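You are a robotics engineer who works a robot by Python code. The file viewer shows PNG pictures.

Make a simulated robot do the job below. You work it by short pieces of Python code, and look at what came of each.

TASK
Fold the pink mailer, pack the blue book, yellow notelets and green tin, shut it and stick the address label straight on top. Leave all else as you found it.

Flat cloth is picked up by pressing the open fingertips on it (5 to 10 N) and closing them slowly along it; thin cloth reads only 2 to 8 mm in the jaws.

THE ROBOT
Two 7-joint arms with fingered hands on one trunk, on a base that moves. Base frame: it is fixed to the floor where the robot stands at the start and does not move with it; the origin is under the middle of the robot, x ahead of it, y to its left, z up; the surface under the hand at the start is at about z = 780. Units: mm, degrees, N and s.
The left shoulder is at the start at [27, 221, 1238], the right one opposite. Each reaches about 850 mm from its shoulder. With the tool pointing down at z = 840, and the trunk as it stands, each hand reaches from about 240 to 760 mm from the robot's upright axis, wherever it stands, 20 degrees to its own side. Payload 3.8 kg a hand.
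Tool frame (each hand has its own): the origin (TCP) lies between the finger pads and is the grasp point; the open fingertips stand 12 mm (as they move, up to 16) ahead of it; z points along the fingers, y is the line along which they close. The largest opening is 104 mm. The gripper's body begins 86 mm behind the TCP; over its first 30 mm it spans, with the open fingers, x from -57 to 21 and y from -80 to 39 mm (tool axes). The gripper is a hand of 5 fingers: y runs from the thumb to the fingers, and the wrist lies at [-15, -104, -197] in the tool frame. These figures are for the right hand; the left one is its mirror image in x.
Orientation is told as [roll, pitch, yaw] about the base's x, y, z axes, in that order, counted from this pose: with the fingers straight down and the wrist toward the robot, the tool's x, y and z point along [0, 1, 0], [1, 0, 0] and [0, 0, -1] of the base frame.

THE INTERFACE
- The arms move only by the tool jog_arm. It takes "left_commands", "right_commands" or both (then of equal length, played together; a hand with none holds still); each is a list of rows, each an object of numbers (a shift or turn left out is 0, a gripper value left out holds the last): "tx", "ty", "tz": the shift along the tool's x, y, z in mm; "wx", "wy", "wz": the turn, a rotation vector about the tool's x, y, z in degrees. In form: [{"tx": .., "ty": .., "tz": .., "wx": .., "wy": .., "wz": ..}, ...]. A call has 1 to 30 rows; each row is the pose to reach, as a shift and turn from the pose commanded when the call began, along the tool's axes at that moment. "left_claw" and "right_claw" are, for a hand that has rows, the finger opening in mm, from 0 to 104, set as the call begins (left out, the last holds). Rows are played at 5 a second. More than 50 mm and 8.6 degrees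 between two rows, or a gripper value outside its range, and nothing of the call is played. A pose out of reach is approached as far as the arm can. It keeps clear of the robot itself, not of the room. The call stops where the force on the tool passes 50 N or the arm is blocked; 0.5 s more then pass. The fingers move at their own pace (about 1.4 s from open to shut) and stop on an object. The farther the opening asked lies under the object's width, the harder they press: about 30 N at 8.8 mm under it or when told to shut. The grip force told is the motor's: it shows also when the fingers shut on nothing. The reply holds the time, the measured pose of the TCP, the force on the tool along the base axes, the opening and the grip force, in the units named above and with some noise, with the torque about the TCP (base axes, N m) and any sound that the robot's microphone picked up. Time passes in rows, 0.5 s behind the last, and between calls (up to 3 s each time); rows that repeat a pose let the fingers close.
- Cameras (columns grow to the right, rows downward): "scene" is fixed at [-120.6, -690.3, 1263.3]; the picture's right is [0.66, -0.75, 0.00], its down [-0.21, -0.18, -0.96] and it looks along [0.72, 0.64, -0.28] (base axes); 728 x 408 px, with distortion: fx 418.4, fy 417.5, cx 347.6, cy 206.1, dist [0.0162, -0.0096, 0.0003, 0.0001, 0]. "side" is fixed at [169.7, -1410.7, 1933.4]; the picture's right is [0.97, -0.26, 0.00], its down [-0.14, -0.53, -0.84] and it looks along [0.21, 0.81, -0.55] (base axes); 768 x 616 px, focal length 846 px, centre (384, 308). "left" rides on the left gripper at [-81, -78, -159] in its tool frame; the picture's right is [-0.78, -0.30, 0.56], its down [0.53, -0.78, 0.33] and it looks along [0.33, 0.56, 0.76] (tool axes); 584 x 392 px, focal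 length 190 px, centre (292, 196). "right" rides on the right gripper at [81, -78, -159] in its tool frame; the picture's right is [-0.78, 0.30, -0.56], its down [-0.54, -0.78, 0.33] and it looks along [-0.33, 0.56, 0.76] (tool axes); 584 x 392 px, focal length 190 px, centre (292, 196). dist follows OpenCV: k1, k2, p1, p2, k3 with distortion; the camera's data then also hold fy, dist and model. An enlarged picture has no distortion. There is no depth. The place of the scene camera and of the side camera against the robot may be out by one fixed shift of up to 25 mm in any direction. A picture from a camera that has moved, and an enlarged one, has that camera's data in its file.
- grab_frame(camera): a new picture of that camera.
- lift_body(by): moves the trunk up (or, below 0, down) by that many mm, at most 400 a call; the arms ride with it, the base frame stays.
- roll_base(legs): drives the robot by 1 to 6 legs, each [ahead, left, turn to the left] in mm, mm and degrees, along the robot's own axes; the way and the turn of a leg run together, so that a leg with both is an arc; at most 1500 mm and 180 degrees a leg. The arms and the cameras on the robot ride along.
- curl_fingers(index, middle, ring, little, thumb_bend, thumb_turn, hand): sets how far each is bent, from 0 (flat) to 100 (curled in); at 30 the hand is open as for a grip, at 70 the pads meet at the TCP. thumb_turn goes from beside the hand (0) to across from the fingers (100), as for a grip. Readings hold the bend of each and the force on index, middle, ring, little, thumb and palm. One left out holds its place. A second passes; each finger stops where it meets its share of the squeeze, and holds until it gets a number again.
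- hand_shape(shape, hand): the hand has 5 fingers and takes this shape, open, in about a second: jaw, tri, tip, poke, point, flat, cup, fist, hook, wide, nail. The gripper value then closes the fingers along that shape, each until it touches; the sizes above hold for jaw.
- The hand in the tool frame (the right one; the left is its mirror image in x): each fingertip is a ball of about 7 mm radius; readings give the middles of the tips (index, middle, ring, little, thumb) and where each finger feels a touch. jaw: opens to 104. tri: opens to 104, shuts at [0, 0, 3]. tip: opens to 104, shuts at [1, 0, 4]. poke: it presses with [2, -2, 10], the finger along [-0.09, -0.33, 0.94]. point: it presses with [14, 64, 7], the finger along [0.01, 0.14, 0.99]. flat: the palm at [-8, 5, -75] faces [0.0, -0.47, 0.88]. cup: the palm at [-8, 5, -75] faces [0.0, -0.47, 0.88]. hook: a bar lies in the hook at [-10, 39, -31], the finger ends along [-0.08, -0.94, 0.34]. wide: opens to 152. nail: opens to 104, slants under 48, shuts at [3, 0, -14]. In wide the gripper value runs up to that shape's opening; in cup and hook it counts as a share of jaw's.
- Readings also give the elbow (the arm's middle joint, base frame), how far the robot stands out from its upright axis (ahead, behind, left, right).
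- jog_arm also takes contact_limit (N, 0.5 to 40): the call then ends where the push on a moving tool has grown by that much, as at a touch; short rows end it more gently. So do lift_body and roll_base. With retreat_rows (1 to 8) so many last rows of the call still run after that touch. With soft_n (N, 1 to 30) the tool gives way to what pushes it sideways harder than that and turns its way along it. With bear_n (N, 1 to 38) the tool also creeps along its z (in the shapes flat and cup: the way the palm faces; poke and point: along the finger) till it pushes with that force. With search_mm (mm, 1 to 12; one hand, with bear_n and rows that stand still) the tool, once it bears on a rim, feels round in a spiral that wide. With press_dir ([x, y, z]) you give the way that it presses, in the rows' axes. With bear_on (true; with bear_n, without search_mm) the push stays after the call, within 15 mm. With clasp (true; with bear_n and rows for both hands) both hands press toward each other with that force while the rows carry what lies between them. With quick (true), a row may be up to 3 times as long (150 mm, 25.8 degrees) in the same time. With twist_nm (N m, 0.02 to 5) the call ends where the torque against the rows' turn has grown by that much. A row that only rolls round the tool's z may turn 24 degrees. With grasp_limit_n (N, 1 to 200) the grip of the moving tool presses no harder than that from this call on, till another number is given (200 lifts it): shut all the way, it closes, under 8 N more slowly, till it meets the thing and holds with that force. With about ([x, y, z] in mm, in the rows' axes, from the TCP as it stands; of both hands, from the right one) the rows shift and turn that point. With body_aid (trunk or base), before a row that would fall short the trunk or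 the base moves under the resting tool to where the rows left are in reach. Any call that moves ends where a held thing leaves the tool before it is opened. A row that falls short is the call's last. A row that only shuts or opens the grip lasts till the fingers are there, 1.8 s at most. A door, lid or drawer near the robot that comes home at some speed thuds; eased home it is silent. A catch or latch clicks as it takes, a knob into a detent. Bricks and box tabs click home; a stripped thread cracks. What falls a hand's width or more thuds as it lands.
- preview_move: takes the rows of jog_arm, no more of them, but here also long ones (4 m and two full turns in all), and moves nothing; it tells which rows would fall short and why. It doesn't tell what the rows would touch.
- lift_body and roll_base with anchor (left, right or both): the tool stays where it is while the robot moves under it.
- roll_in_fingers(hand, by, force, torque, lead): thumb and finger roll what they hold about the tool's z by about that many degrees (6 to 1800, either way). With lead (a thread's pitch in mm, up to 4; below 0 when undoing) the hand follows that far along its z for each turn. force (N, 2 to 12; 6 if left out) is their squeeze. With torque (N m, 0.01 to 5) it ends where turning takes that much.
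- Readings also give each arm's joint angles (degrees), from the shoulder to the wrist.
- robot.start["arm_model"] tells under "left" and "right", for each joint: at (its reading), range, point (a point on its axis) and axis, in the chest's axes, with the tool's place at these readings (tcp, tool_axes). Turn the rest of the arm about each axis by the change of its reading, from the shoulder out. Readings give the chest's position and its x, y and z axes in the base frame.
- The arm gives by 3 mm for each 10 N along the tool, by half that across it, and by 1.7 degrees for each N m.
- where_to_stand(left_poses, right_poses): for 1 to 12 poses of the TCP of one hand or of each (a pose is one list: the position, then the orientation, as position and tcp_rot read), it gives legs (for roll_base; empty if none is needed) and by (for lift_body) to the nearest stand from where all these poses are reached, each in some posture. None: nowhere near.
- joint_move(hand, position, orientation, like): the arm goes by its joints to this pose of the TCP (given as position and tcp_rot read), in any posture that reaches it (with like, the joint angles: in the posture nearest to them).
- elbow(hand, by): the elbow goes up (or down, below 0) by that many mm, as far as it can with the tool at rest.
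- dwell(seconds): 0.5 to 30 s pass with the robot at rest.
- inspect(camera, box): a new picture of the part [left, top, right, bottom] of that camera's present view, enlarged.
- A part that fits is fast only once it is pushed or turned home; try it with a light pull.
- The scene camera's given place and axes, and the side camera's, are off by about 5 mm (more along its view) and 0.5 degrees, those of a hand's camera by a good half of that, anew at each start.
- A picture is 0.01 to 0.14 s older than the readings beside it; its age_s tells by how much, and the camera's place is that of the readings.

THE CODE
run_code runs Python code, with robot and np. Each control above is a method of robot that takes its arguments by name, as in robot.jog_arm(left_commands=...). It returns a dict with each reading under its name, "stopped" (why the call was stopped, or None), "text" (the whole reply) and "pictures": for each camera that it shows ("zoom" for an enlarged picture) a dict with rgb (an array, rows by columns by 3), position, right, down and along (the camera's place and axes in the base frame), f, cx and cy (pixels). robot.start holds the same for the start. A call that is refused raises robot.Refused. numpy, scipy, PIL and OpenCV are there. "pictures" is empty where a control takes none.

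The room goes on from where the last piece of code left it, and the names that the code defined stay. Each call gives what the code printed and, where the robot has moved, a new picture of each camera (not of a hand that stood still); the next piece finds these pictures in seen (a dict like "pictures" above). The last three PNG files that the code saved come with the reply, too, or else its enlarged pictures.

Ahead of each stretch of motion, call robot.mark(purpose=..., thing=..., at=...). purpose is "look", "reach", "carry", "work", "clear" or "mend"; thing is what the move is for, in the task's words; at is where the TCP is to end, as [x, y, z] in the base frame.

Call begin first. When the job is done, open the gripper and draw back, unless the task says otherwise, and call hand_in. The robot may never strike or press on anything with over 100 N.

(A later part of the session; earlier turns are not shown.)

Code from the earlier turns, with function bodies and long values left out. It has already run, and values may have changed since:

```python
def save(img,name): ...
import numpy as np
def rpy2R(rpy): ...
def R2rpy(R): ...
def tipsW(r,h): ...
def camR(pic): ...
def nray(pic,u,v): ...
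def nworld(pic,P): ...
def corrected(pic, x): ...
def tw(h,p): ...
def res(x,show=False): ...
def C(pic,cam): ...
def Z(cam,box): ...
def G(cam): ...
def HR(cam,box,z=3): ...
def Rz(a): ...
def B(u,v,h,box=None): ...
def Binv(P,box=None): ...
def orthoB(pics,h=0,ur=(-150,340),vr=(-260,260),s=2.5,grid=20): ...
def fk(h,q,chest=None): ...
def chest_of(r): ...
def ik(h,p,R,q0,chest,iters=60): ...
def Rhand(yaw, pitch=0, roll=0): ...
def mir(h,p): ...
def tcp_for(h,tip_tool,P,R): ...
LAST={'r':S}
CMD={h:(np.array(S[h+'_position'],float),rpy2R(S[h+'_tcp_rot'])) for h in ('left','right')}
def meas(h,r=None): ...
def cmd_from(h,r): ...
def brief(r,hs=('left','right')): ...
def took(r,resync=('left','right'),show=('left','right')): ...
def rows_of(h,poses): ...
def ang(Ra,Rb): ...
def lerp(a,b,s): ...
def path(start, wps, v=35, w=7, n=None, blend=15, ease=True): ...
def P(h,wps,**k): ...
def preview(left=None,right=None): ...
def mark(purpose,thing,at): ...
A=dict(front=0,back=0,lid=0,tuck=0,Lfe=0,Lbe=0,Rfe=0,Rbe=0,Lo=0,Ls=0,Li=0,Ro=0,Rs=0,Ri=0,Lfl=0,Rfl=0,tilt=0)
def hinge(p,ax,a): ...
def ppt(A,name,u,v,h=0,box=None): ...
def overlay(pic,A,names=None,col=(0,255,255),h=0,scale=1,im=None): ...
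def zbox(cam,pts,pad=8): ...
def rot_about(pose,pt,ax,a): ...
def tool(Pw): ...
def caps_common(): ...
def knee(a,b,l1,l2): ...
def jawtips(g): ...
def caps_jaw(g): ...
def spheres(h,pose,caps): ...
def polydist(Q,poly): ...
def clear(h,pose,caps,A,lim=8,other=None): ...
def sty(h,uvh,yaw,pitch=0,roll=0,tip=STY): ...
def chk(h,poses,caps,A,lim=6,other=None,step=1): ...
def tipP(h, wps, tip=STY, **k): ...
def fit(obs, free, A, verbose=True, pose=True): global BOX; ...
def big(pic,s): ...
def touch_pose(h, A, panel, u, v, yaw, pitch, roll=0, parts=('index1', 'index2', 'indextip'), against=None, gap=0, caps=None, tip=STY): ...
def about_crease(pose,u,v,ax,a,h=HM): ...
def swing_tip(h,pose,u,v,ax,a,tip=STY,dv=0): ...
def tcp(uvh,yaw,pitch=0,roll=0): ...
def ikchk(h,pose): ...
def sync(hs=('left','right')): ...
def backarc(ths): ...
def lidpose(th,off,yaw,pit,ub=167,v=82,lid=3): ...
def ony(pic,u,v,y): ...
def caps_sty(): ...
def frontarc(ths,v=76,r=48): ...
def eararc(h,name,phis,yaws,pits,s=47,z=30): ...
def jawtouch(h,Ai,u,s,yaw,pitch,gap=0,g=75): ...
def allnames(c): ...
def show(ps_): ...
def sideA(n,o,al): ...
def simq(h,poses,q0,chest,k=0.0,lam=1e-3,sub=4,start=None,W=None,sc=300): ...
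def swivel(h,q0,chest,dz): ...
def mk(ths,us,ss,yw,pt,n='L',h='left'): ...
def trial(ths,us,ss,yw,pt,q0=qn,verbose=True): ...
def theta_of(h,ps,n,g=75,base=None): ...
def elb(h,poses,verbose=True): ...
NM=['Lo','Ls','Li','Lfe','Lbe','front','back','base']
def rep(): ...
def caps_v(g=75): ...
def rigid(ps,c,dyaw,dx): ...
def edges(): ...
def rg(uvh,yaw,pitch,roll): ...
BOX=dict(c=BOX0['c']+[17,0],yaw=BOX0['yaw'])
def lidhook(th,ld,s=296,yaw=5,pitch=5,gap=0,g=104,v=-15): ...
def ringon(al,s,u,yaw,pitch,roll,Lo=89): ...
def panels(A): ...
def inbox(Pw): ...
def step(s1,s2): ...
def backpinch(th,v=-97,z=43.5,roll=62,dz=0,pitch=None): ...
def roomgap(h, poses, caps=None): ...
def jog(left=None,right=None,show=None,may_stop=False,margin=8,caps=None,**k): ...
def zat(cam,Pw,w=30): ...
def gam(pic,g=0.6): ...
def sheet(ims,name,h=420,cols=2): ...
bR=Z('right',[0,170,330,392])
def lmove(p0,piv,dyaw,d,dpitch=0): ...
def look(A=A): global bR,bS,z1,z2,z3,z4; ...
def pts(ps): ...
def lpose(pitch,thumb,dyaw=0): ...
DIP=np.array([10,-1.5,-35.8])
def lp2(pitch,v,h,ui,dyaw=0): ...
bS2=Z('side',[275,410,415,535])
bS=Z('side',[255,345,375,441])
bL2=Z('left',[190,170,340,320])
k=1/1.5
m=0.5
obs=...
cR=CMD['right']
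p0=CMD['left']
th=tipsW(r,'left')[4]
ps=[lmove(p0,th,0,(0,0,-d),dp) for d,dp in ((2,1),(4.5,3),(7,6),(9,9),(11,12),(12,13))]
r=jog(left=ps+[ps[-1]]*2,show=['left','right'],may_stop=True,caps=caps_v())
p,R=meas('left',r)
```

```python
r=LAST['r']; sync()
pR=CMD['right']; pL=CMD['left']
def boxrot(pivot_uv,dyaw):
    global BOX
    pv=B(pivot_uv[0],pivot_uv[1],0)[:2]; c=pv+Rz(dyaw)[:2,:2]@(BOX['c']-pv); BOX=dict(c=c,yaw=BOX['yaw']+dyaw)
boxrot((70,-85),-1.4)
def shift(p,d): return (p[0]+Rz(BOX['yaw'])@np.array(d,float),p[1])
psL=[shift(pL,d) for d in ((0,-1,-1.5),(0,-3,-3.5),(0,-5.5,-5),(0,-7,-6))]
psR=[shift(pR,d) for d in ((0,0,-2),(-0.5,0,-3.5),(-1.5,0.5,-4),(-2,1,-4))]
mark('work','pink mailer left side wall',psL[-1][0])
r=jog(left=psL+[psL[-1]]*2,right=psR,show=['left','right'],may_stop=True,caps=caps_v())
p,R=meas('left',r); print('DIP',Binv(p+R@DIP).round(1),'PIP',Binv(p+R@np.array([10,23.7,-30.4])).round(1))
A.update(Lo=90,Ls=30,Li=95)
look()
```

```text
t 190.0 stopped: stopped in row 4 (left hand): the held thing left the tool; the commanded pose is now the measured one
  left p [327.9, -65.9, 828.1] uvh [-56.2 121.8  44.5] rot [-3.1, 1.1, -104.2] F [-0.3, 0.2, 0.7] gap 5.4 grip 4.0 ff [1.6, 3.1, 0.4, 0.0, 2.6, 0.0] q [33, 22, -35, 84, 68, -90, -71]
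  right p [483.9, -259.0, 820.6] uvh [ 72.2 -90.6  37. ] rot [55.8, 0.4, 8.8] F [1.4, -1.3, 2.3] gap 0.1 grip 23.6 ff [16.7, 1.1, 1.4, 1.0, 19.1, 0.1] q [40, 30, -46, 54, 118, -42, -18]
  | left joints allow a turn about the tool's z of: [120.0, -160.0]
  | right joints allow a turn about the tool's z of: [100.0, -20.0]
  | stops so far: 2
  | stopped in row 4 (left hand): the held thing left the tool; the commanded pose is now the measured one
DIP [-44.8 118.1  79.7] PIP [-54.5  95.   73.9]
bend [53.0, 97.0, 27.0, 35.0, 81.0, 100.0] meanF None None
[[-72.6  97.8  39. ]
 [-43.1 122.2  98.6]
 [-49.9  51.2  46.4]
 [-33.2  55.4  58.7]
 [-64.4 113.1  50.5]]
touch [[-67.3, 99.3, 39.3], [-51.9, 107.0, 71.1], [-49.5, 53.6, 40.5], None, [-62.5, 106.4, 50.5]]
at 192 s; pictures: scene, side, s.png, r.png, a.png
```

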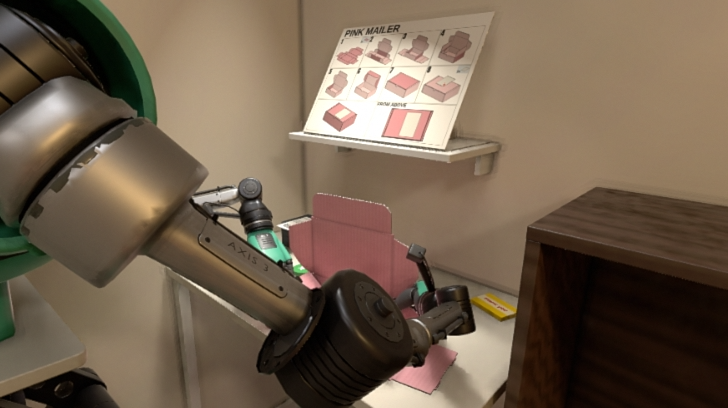

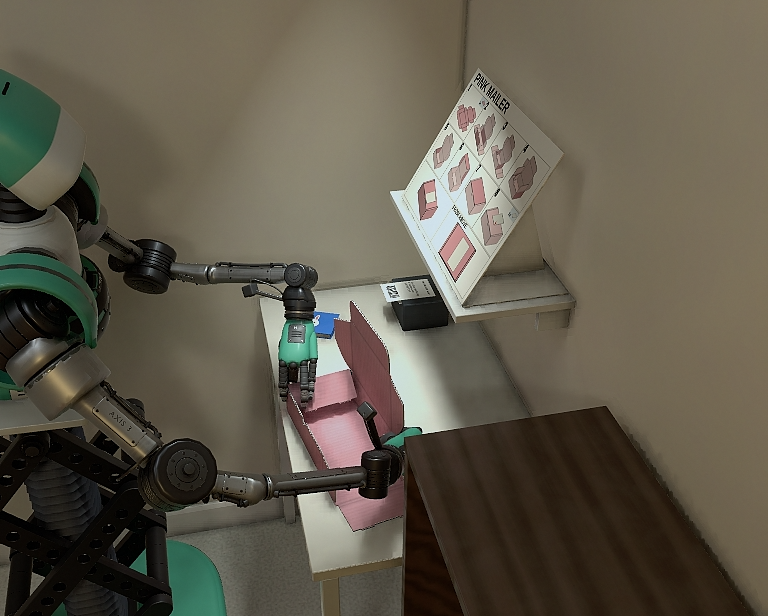

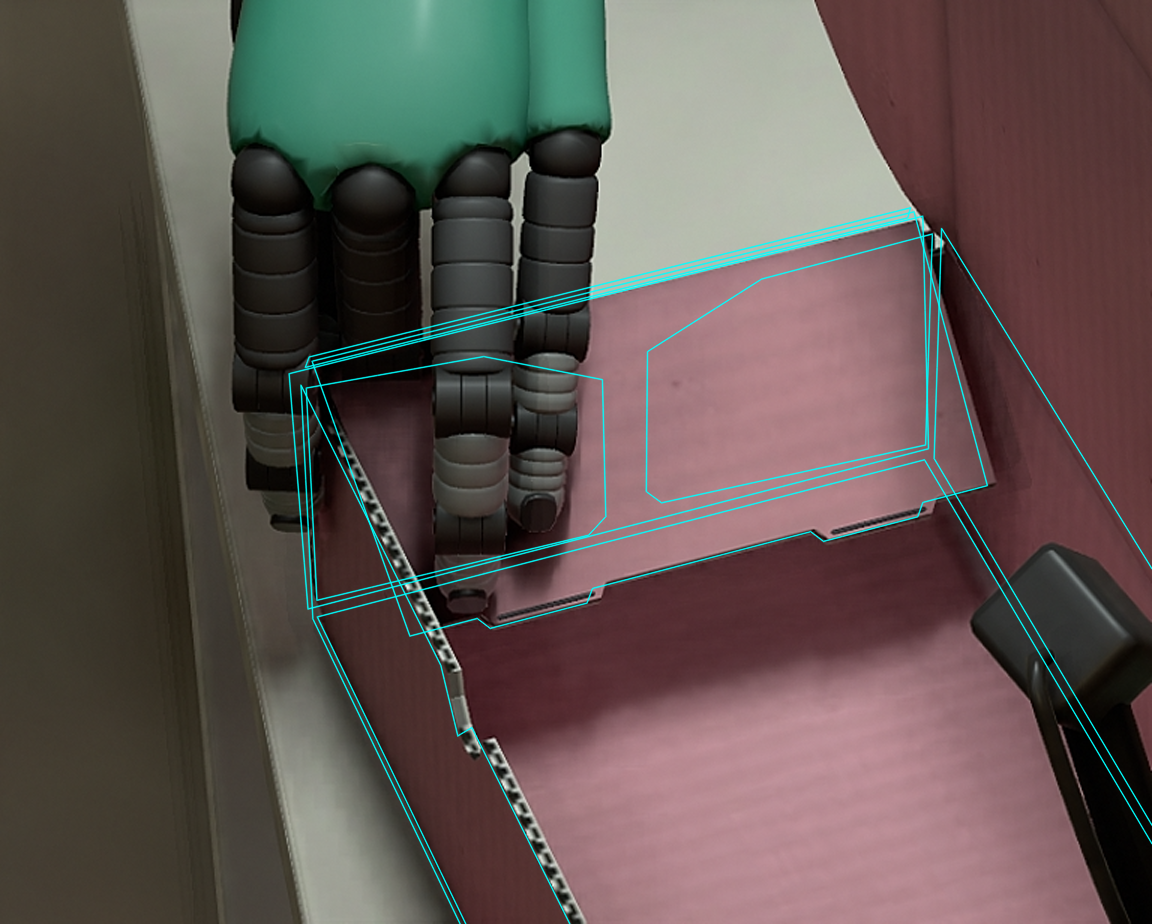

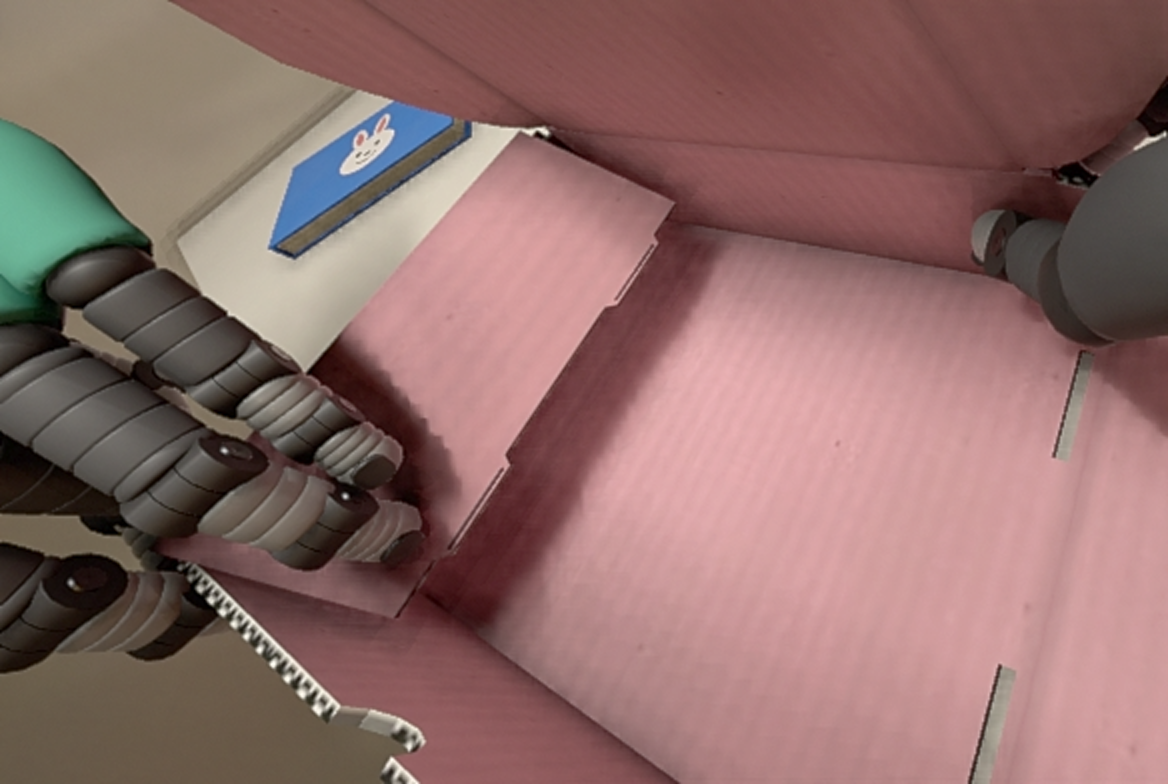

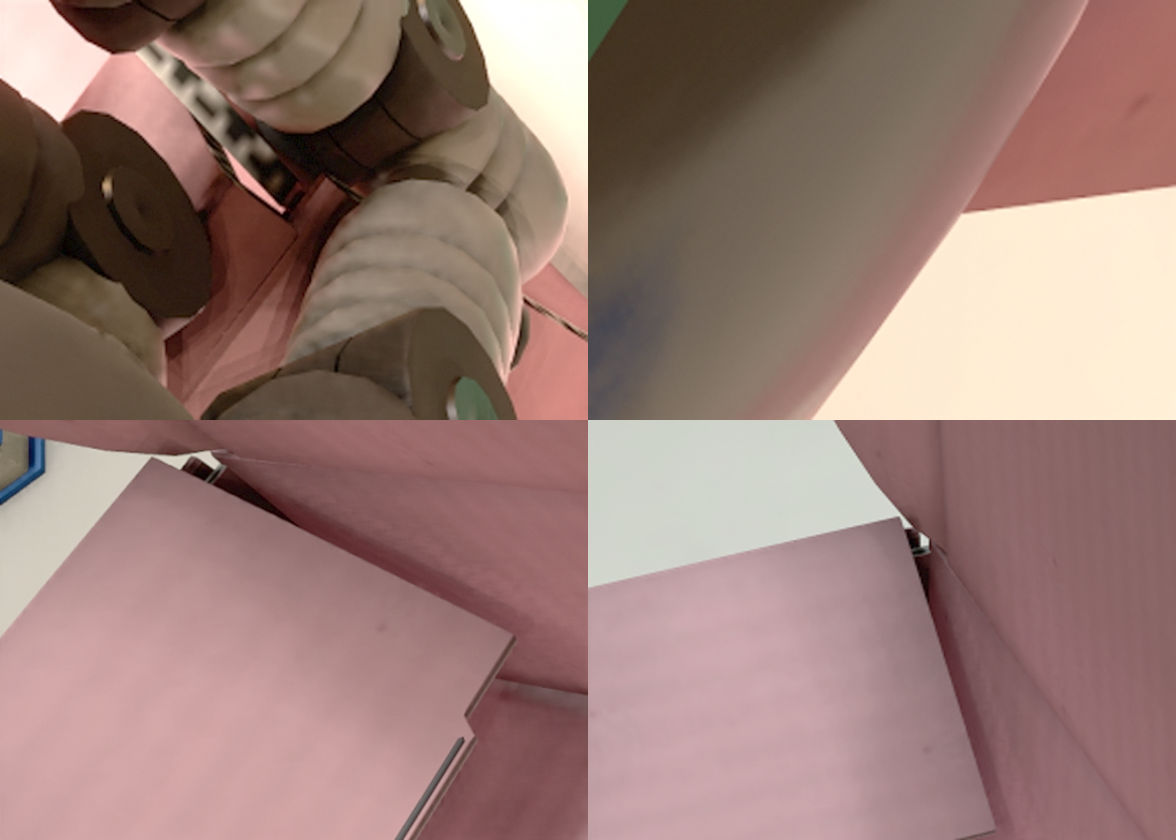

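```python
BOX=dict(c=BOX['c']+Rz(BOX['yaw'])[:2,:2]@np.array([1.5,-2.8]),yaw=BOX['yaw'])
r=robot.curl_fingers(hand='left',ring=56); LAST['r']=r; brief(r)
A.update(Lo=90,Ls=35,Li=117)
look()
```

```text
t 193.3 stopped: None
  left p [327.7, -65.4, 828.0] uvh [-57.8 125.1  44.4] rot [-3.1, 1.3, -104.3] F [-2.7, 0.7, 2.1] gap 4.1 grip 16.3 ff [4.1, 11.7, 3.1, 0.1, 14.5, 0.0] q [33, 22, -35, 84, 68, -90, -71]
  right p [484.9, -257.0, 820.5] uvh [ 72.  -86.   36.9] rot [55.8, 0.4, 8.7] F [2.2, -1.0, 1.0] gap 0.1 grip 23.7 ff [16.5, 1.2, 1.9, 1.3, 18.9, 0.0] q [40, 30, -46, 54, 118, -42, -18]
  | stops so far: 2
bend [51.0, 100.0, 53.0, 35.0, 83.0, 100.0] meanF [-1.53, 1.46, 1.34] [1.56, -1.46, 0.9]
[[-75.9  99.6  38.9]
 [-43.3 127.1 102.4]
 [-42.6  85.6  42.7]
 [-34.8  59.7  56.9]
 [-70.4 112.3  53.9]]
touch [[-70.7, 100.4, 39.5], [-54.5, 105.2, 68.5], [-42.0, 92.0, 41.5], None, [-70.3, 105.8, 53.7]]
at 194 s; pictures: scene, side, s.png, r.png, a.png
```

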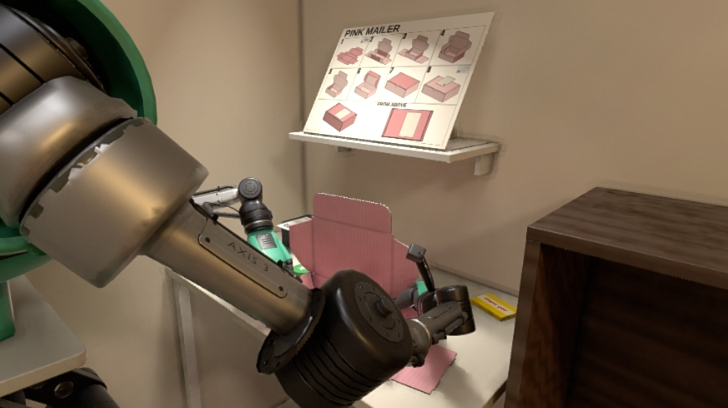

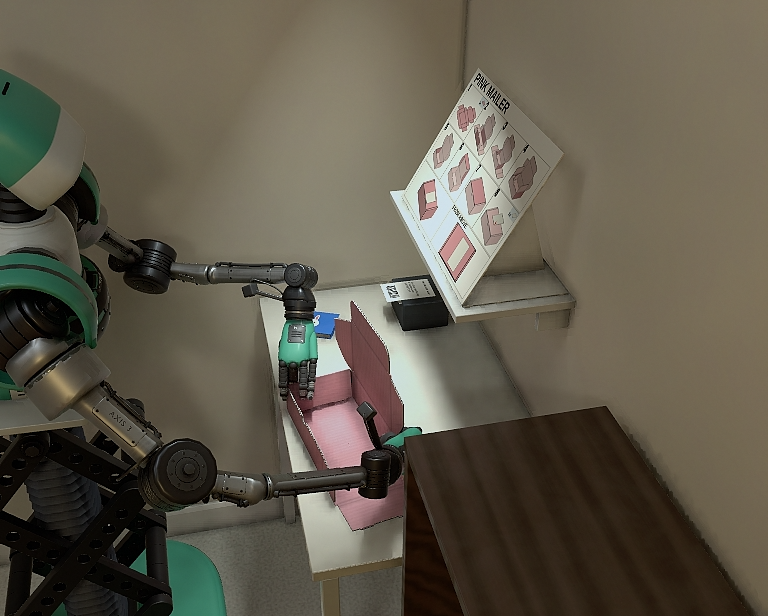

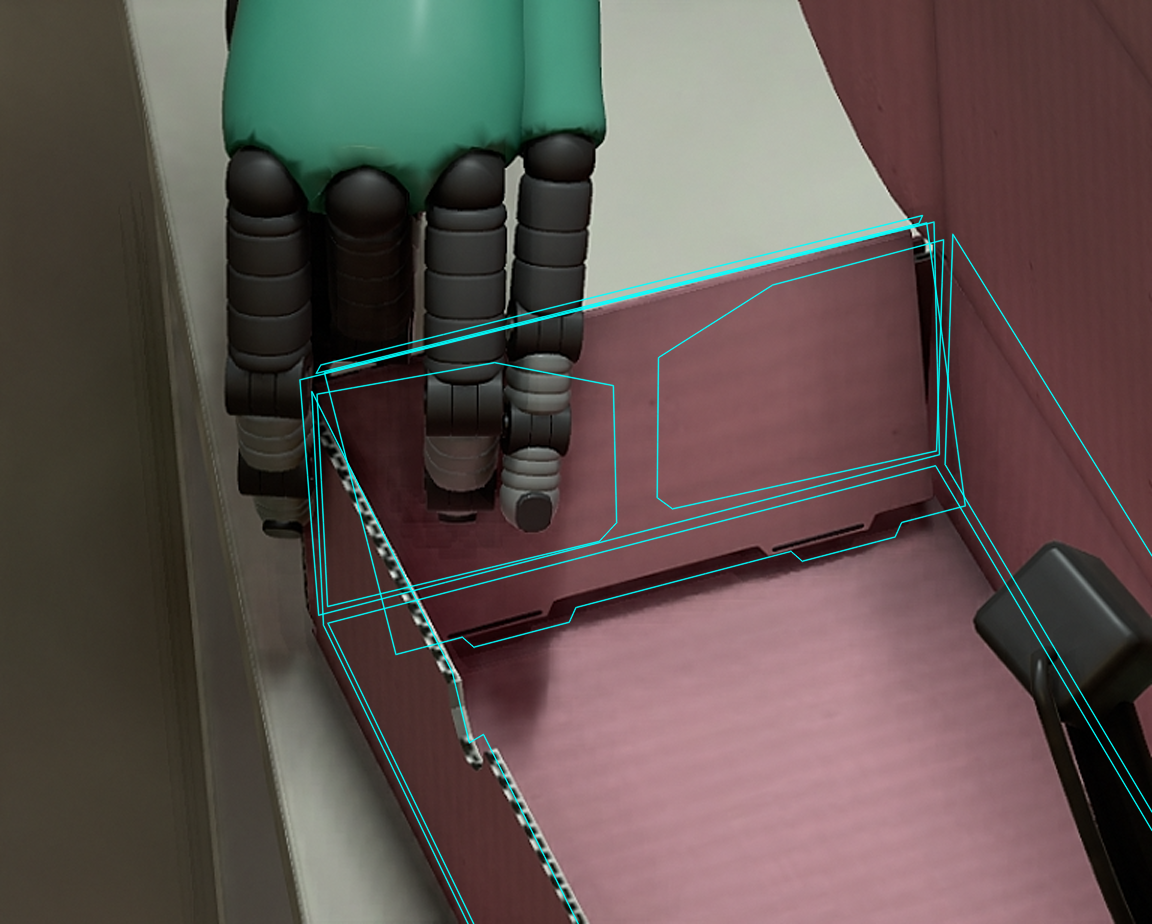

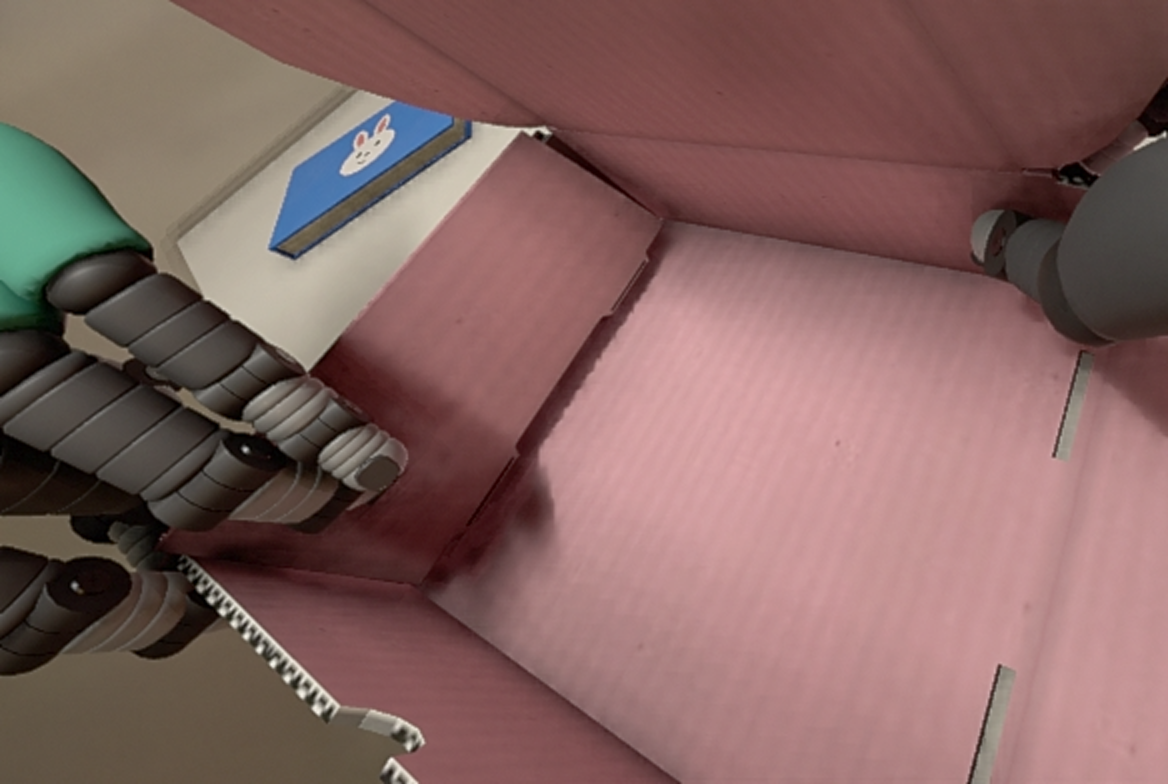

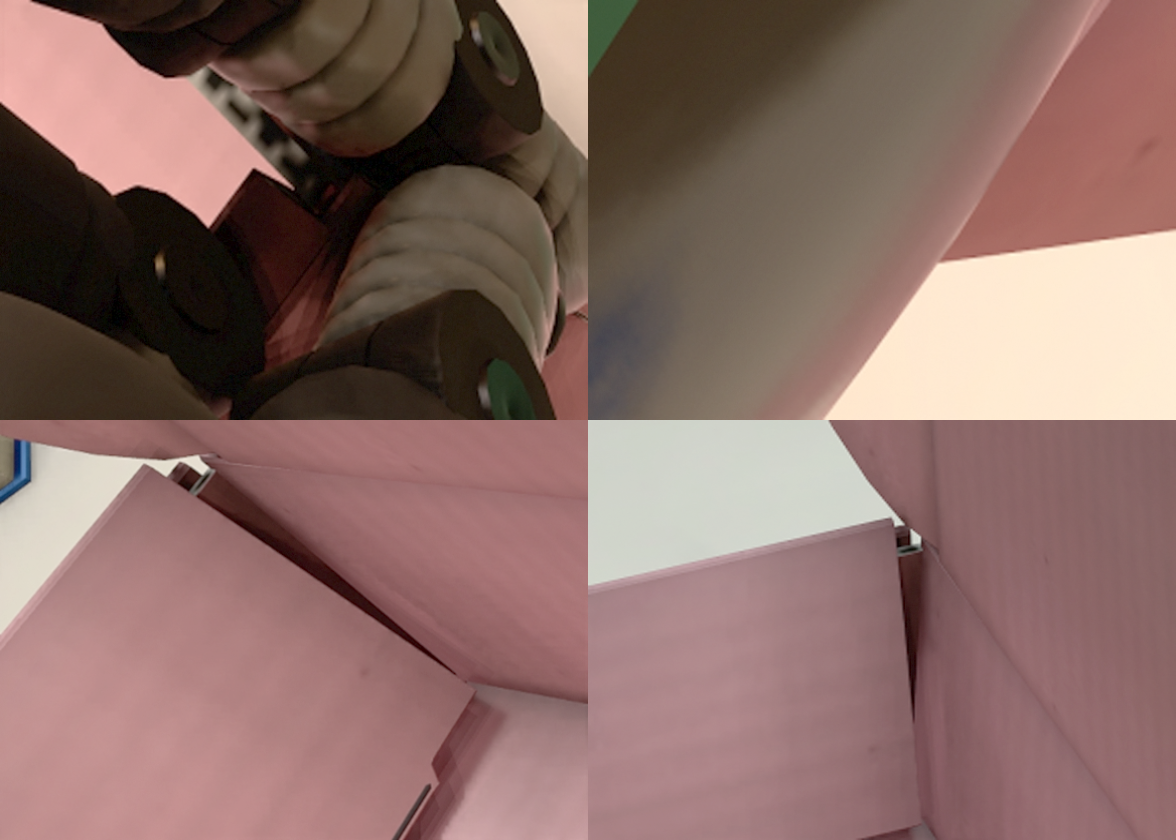

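```python
r=robot.curl_fingers(hand='left',thumb_bend=62); LAST['r']=r; brief(r)
p,R=meas('left',r); print('touch',[None if t is None else Binv(p+R@np.array(t)).round(1).tolist() for t in r['left_touch']], r['left_bend'])
if not r['stopped']:
    sync(); pR=CMD['right']; pL=CMD['left']
    print((Binv(pL[0])-Binv(meas('left',r)[0])).round(1),(Binv(pR[0])-Binv(meas('right',r)[0])).round(1))
    psL=[shift(pL,d) for d in ((0,0,-2),(0,-0.5,-4.5),(0,-1.5,-7),(0,-3,-9),(0,-4,-10.5))]
    psR=[shift(pR,d) for d in ((0,0,-2),(-0.5,0.5,-3.5),(-2,1.5,-4),(-3.5,2.5,-4),(-4,3,-4))]
    mark('work','pink mailer left side wall',psL[-1][0])
    r=jog(left=psL+[psL[-1]]*2,right=psR,show=['left','right'],may_stop=True,caps=caps_v())
p,R=meas('left',r); print('DIP',Binv(p+R@DIP).round(1),'PIP',Binv(p+R@np.array([10,23.7,-30.4])).round(1))
A.update(Lo=90,Ls=70,Li=100)
look()
```

```text
t 194.8 stopped: None
  left p [328.0, -66.1, 827.8] uvh [-57.6 124.4  44.2] rot [-3.2, 1.2, -104.0] F [-0.3, -0.8, 1.6] gap 34.2 grip 1.4 ff [0.7, 0.0, 1.7, 0.0, 0.0, 0.1] q [33, 22, -35, 84, 68, -90, -71]
  right p [484.4, -256.6, 820.4] uvh [ 71.6 -85.5  36.8] rot [55.9, 0.5, 8.7] F [-0.8, 0.6, 1.4] gap 0.1 grip 24.1 ff [16.5, 0.9, 1.3, 0.7, 19.6, 0.1] q [40, 30, -46, 54, 118, -41, -18]
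  | stops so far: 2
touch [[-69.9, 99.6, 38.3], None, [-43.7, 88.8, 39.8], None, None] [51.0, 100.0, 52.0, 35.0, 60.0, 100.0]
[-1.   0.9  0.1] [-0.8 -0.4  1.1]
t 196.7 stopped: None
  left p [329.0, -72.3, 824.5] uvh [-57.5 118.1  40.9] rot [-2.7, 0.8, -104.0] F [-1.3, -1.0, 15.6] gap 32.8 grip 7.5 ff [0.8, 14.3, 0.3, 0.0, 0.0, 0.1] q [33, 21, -35, 83, 68, -89, -72]
  right p [483.1, -256.7, 820.7] uvh [ 70.3 -85.4  37.1] rot [55.9, 0.0, 8.5] F [5.1, -2.4, 5.8] gap 0.1 grip 24.5 ff [17.9, 1.8, 2.5, 0.9, 19.3, 0.1] q [40, 31, -46, 55, 118, -41, -18]
  | left joints allow a turn about the tool's z of: [120.0, -160.0]
  | right joints allow a turn about the tool's z of: [100.0, -20.0]
  | stops so far: 2
DIP [-46.3 114.7  76.2] PIP [-55.8  91.5  70.5]
bend [51.0, 99.0, 52.0, 35.0, 60.0, 100.0] meanF [-0.02, 0.32, 15.58] [3.56, -2.63, 6.21]
[[-76.5  94.7  34.7]
 [-43.1 118.2  97. ]
 [-42.1  78.3  39.8]
 [-34.2  52.9  54.1]
 [-51.9 136.1  37.8]]
touch [[-69.7, 93.6, 36.1], [-52.3, 104.2, 67.1], None, None, None]
at 197 s; pictures: scene, right, left, side, s.png, r.png, a.png
```

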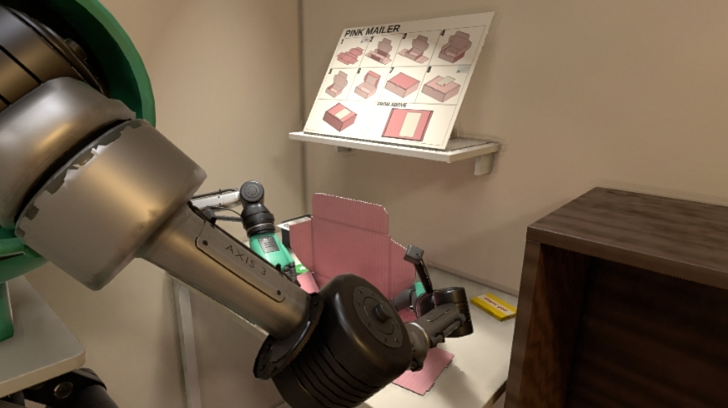

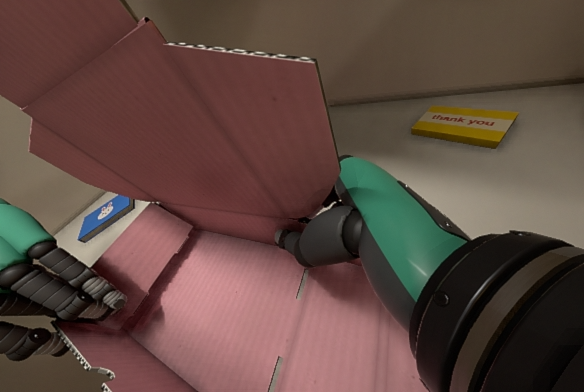

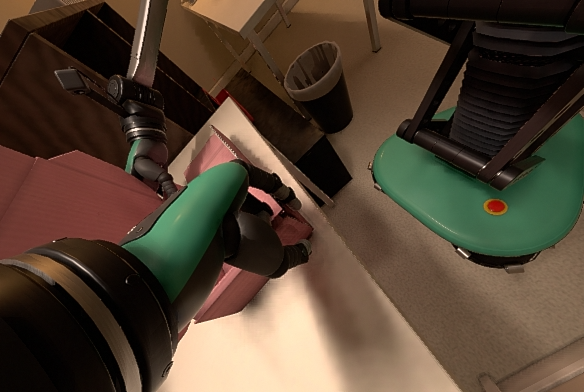

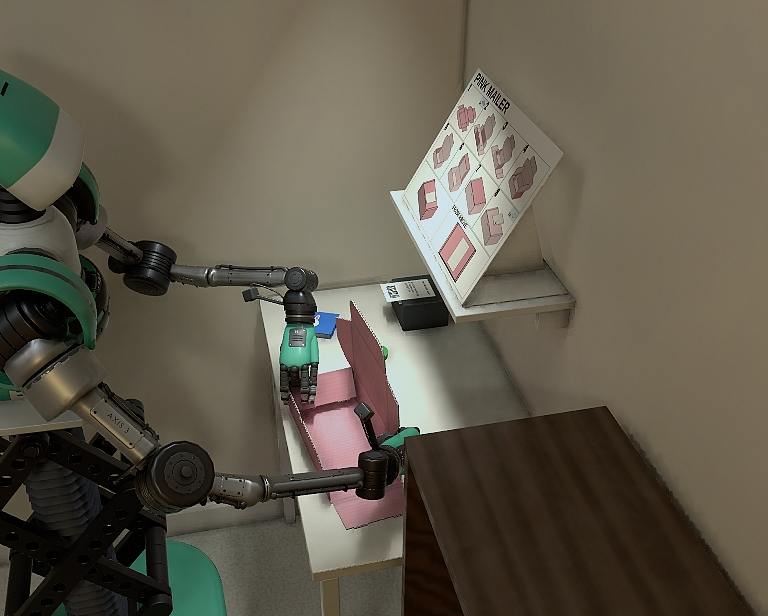

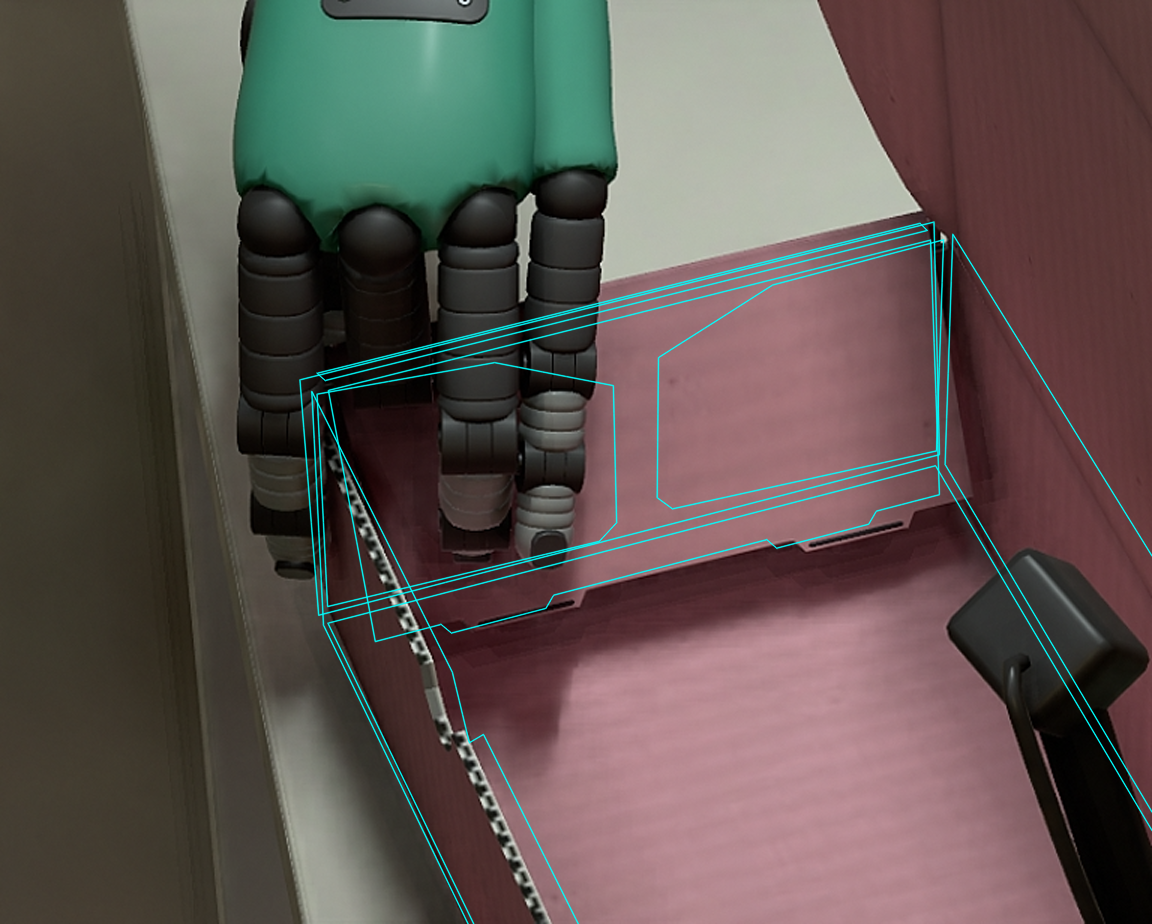

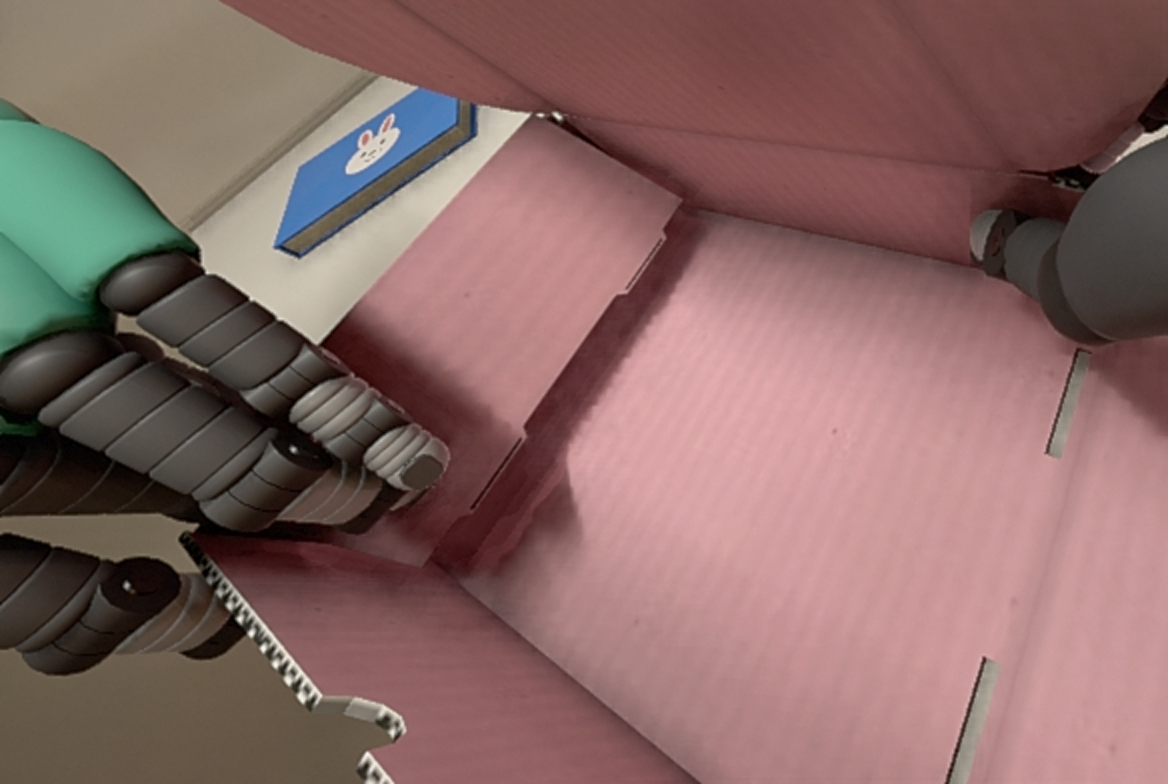

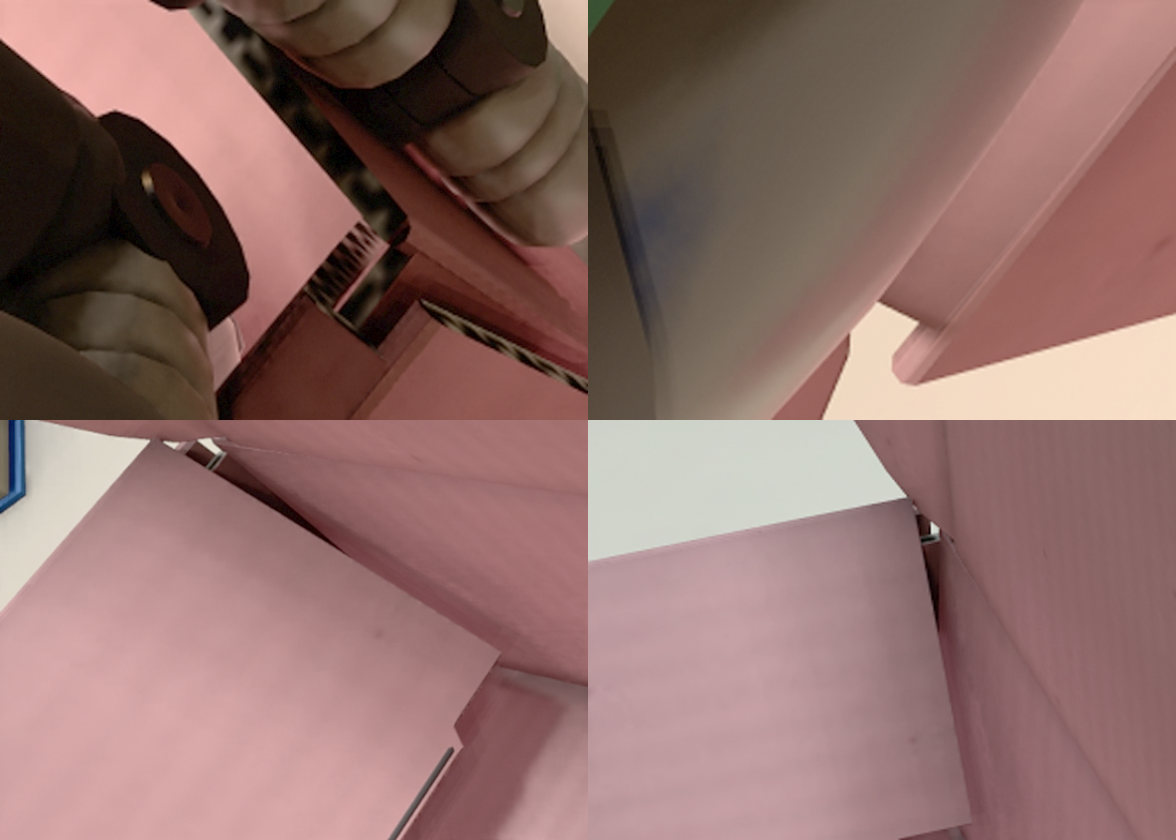

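```python
r=LAST['r']; pL=CMD['left']; kn=B(-52.3,104.2,67.1)
def rollv(p,a): return rot_about(p,kn+(pL[0]-meas('left',r)[0]),Rz(BOX['yaw'])@np.array([0,1.,0]),a)
psL=[shift(rollv(pL,a),d) for a,d in ((-1,(0,-1.5,0)),(-2,(0,-3.5,-0.5)),(-3,(0,-5.5,-1.5)),(-3.5,(0,-7.5,-2.5)),(-3.5,(0,-8.5,-3.5)))]
mark('work','pink mailer left side wall',psL[-1][0])
r=jog(left=psL+[psL[-1]]*2,show=['left','right'],may_stop=True,caps=caps_v())
p,R=meas('left',r); print('DIP',Binv(p+R@DIP).round(1),'PIP',Binv(p+R@np.array([10,23.7,-30.4])).round(1))
look()
```

```text
t 198.9 stopped: None
  left p [328.6, -79.0, 817.3] uvh [-58.8 111.5  33.7] rot [0.0, 2.6, -104.2] F [-0.1, -3.6, 12.0] gap 33.5 grip 7.2 ff [1.4, 11.2, 0.8, 0.1, 0.0, 0.0] q [32, 21, -37, 85, 65, -86, -71]
  right p [481.2, -256.4, 821.6] uvh [ 68.4 -84.9  38. ] rot [56.0, 0.1, 8.5] F [2.3, -2.8, 5.4] gap 0.1 grip 24.1 ff [17.8, 1.1, 1.8, 1.0, 20.0, 0.1] q [40, 31, -46, 55, 118, -41, -18]
  | left joints allow a turn about the tool's z of: [120.0, -130.0]
  | stops so far: 2
DIP [-49.5 107.7  69.5] PIP [-58.9  84.6  63. ]
bend [51.0, 99.0, 52.0, 35.0, 60.0, 100.0] meanF [-1.36, -1.53, 10.4] [1.8, -2.22, 6.05]
[[-77.2  86.4  26.7]
 [-47.3 107.3  91.2]
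 [-43.6  71.7  33. ]
 [-36.6  46.1  47.4]
 [-52.9 129.5  31.2]]
touch [[-71.6, 86.5, 26.2], [-47.9, 109.8, 65.8], [-46.6, 74.5, 26.2], None, None]
at 199 s; pictures: scene, left, side, s.png, r.png, a.png
```

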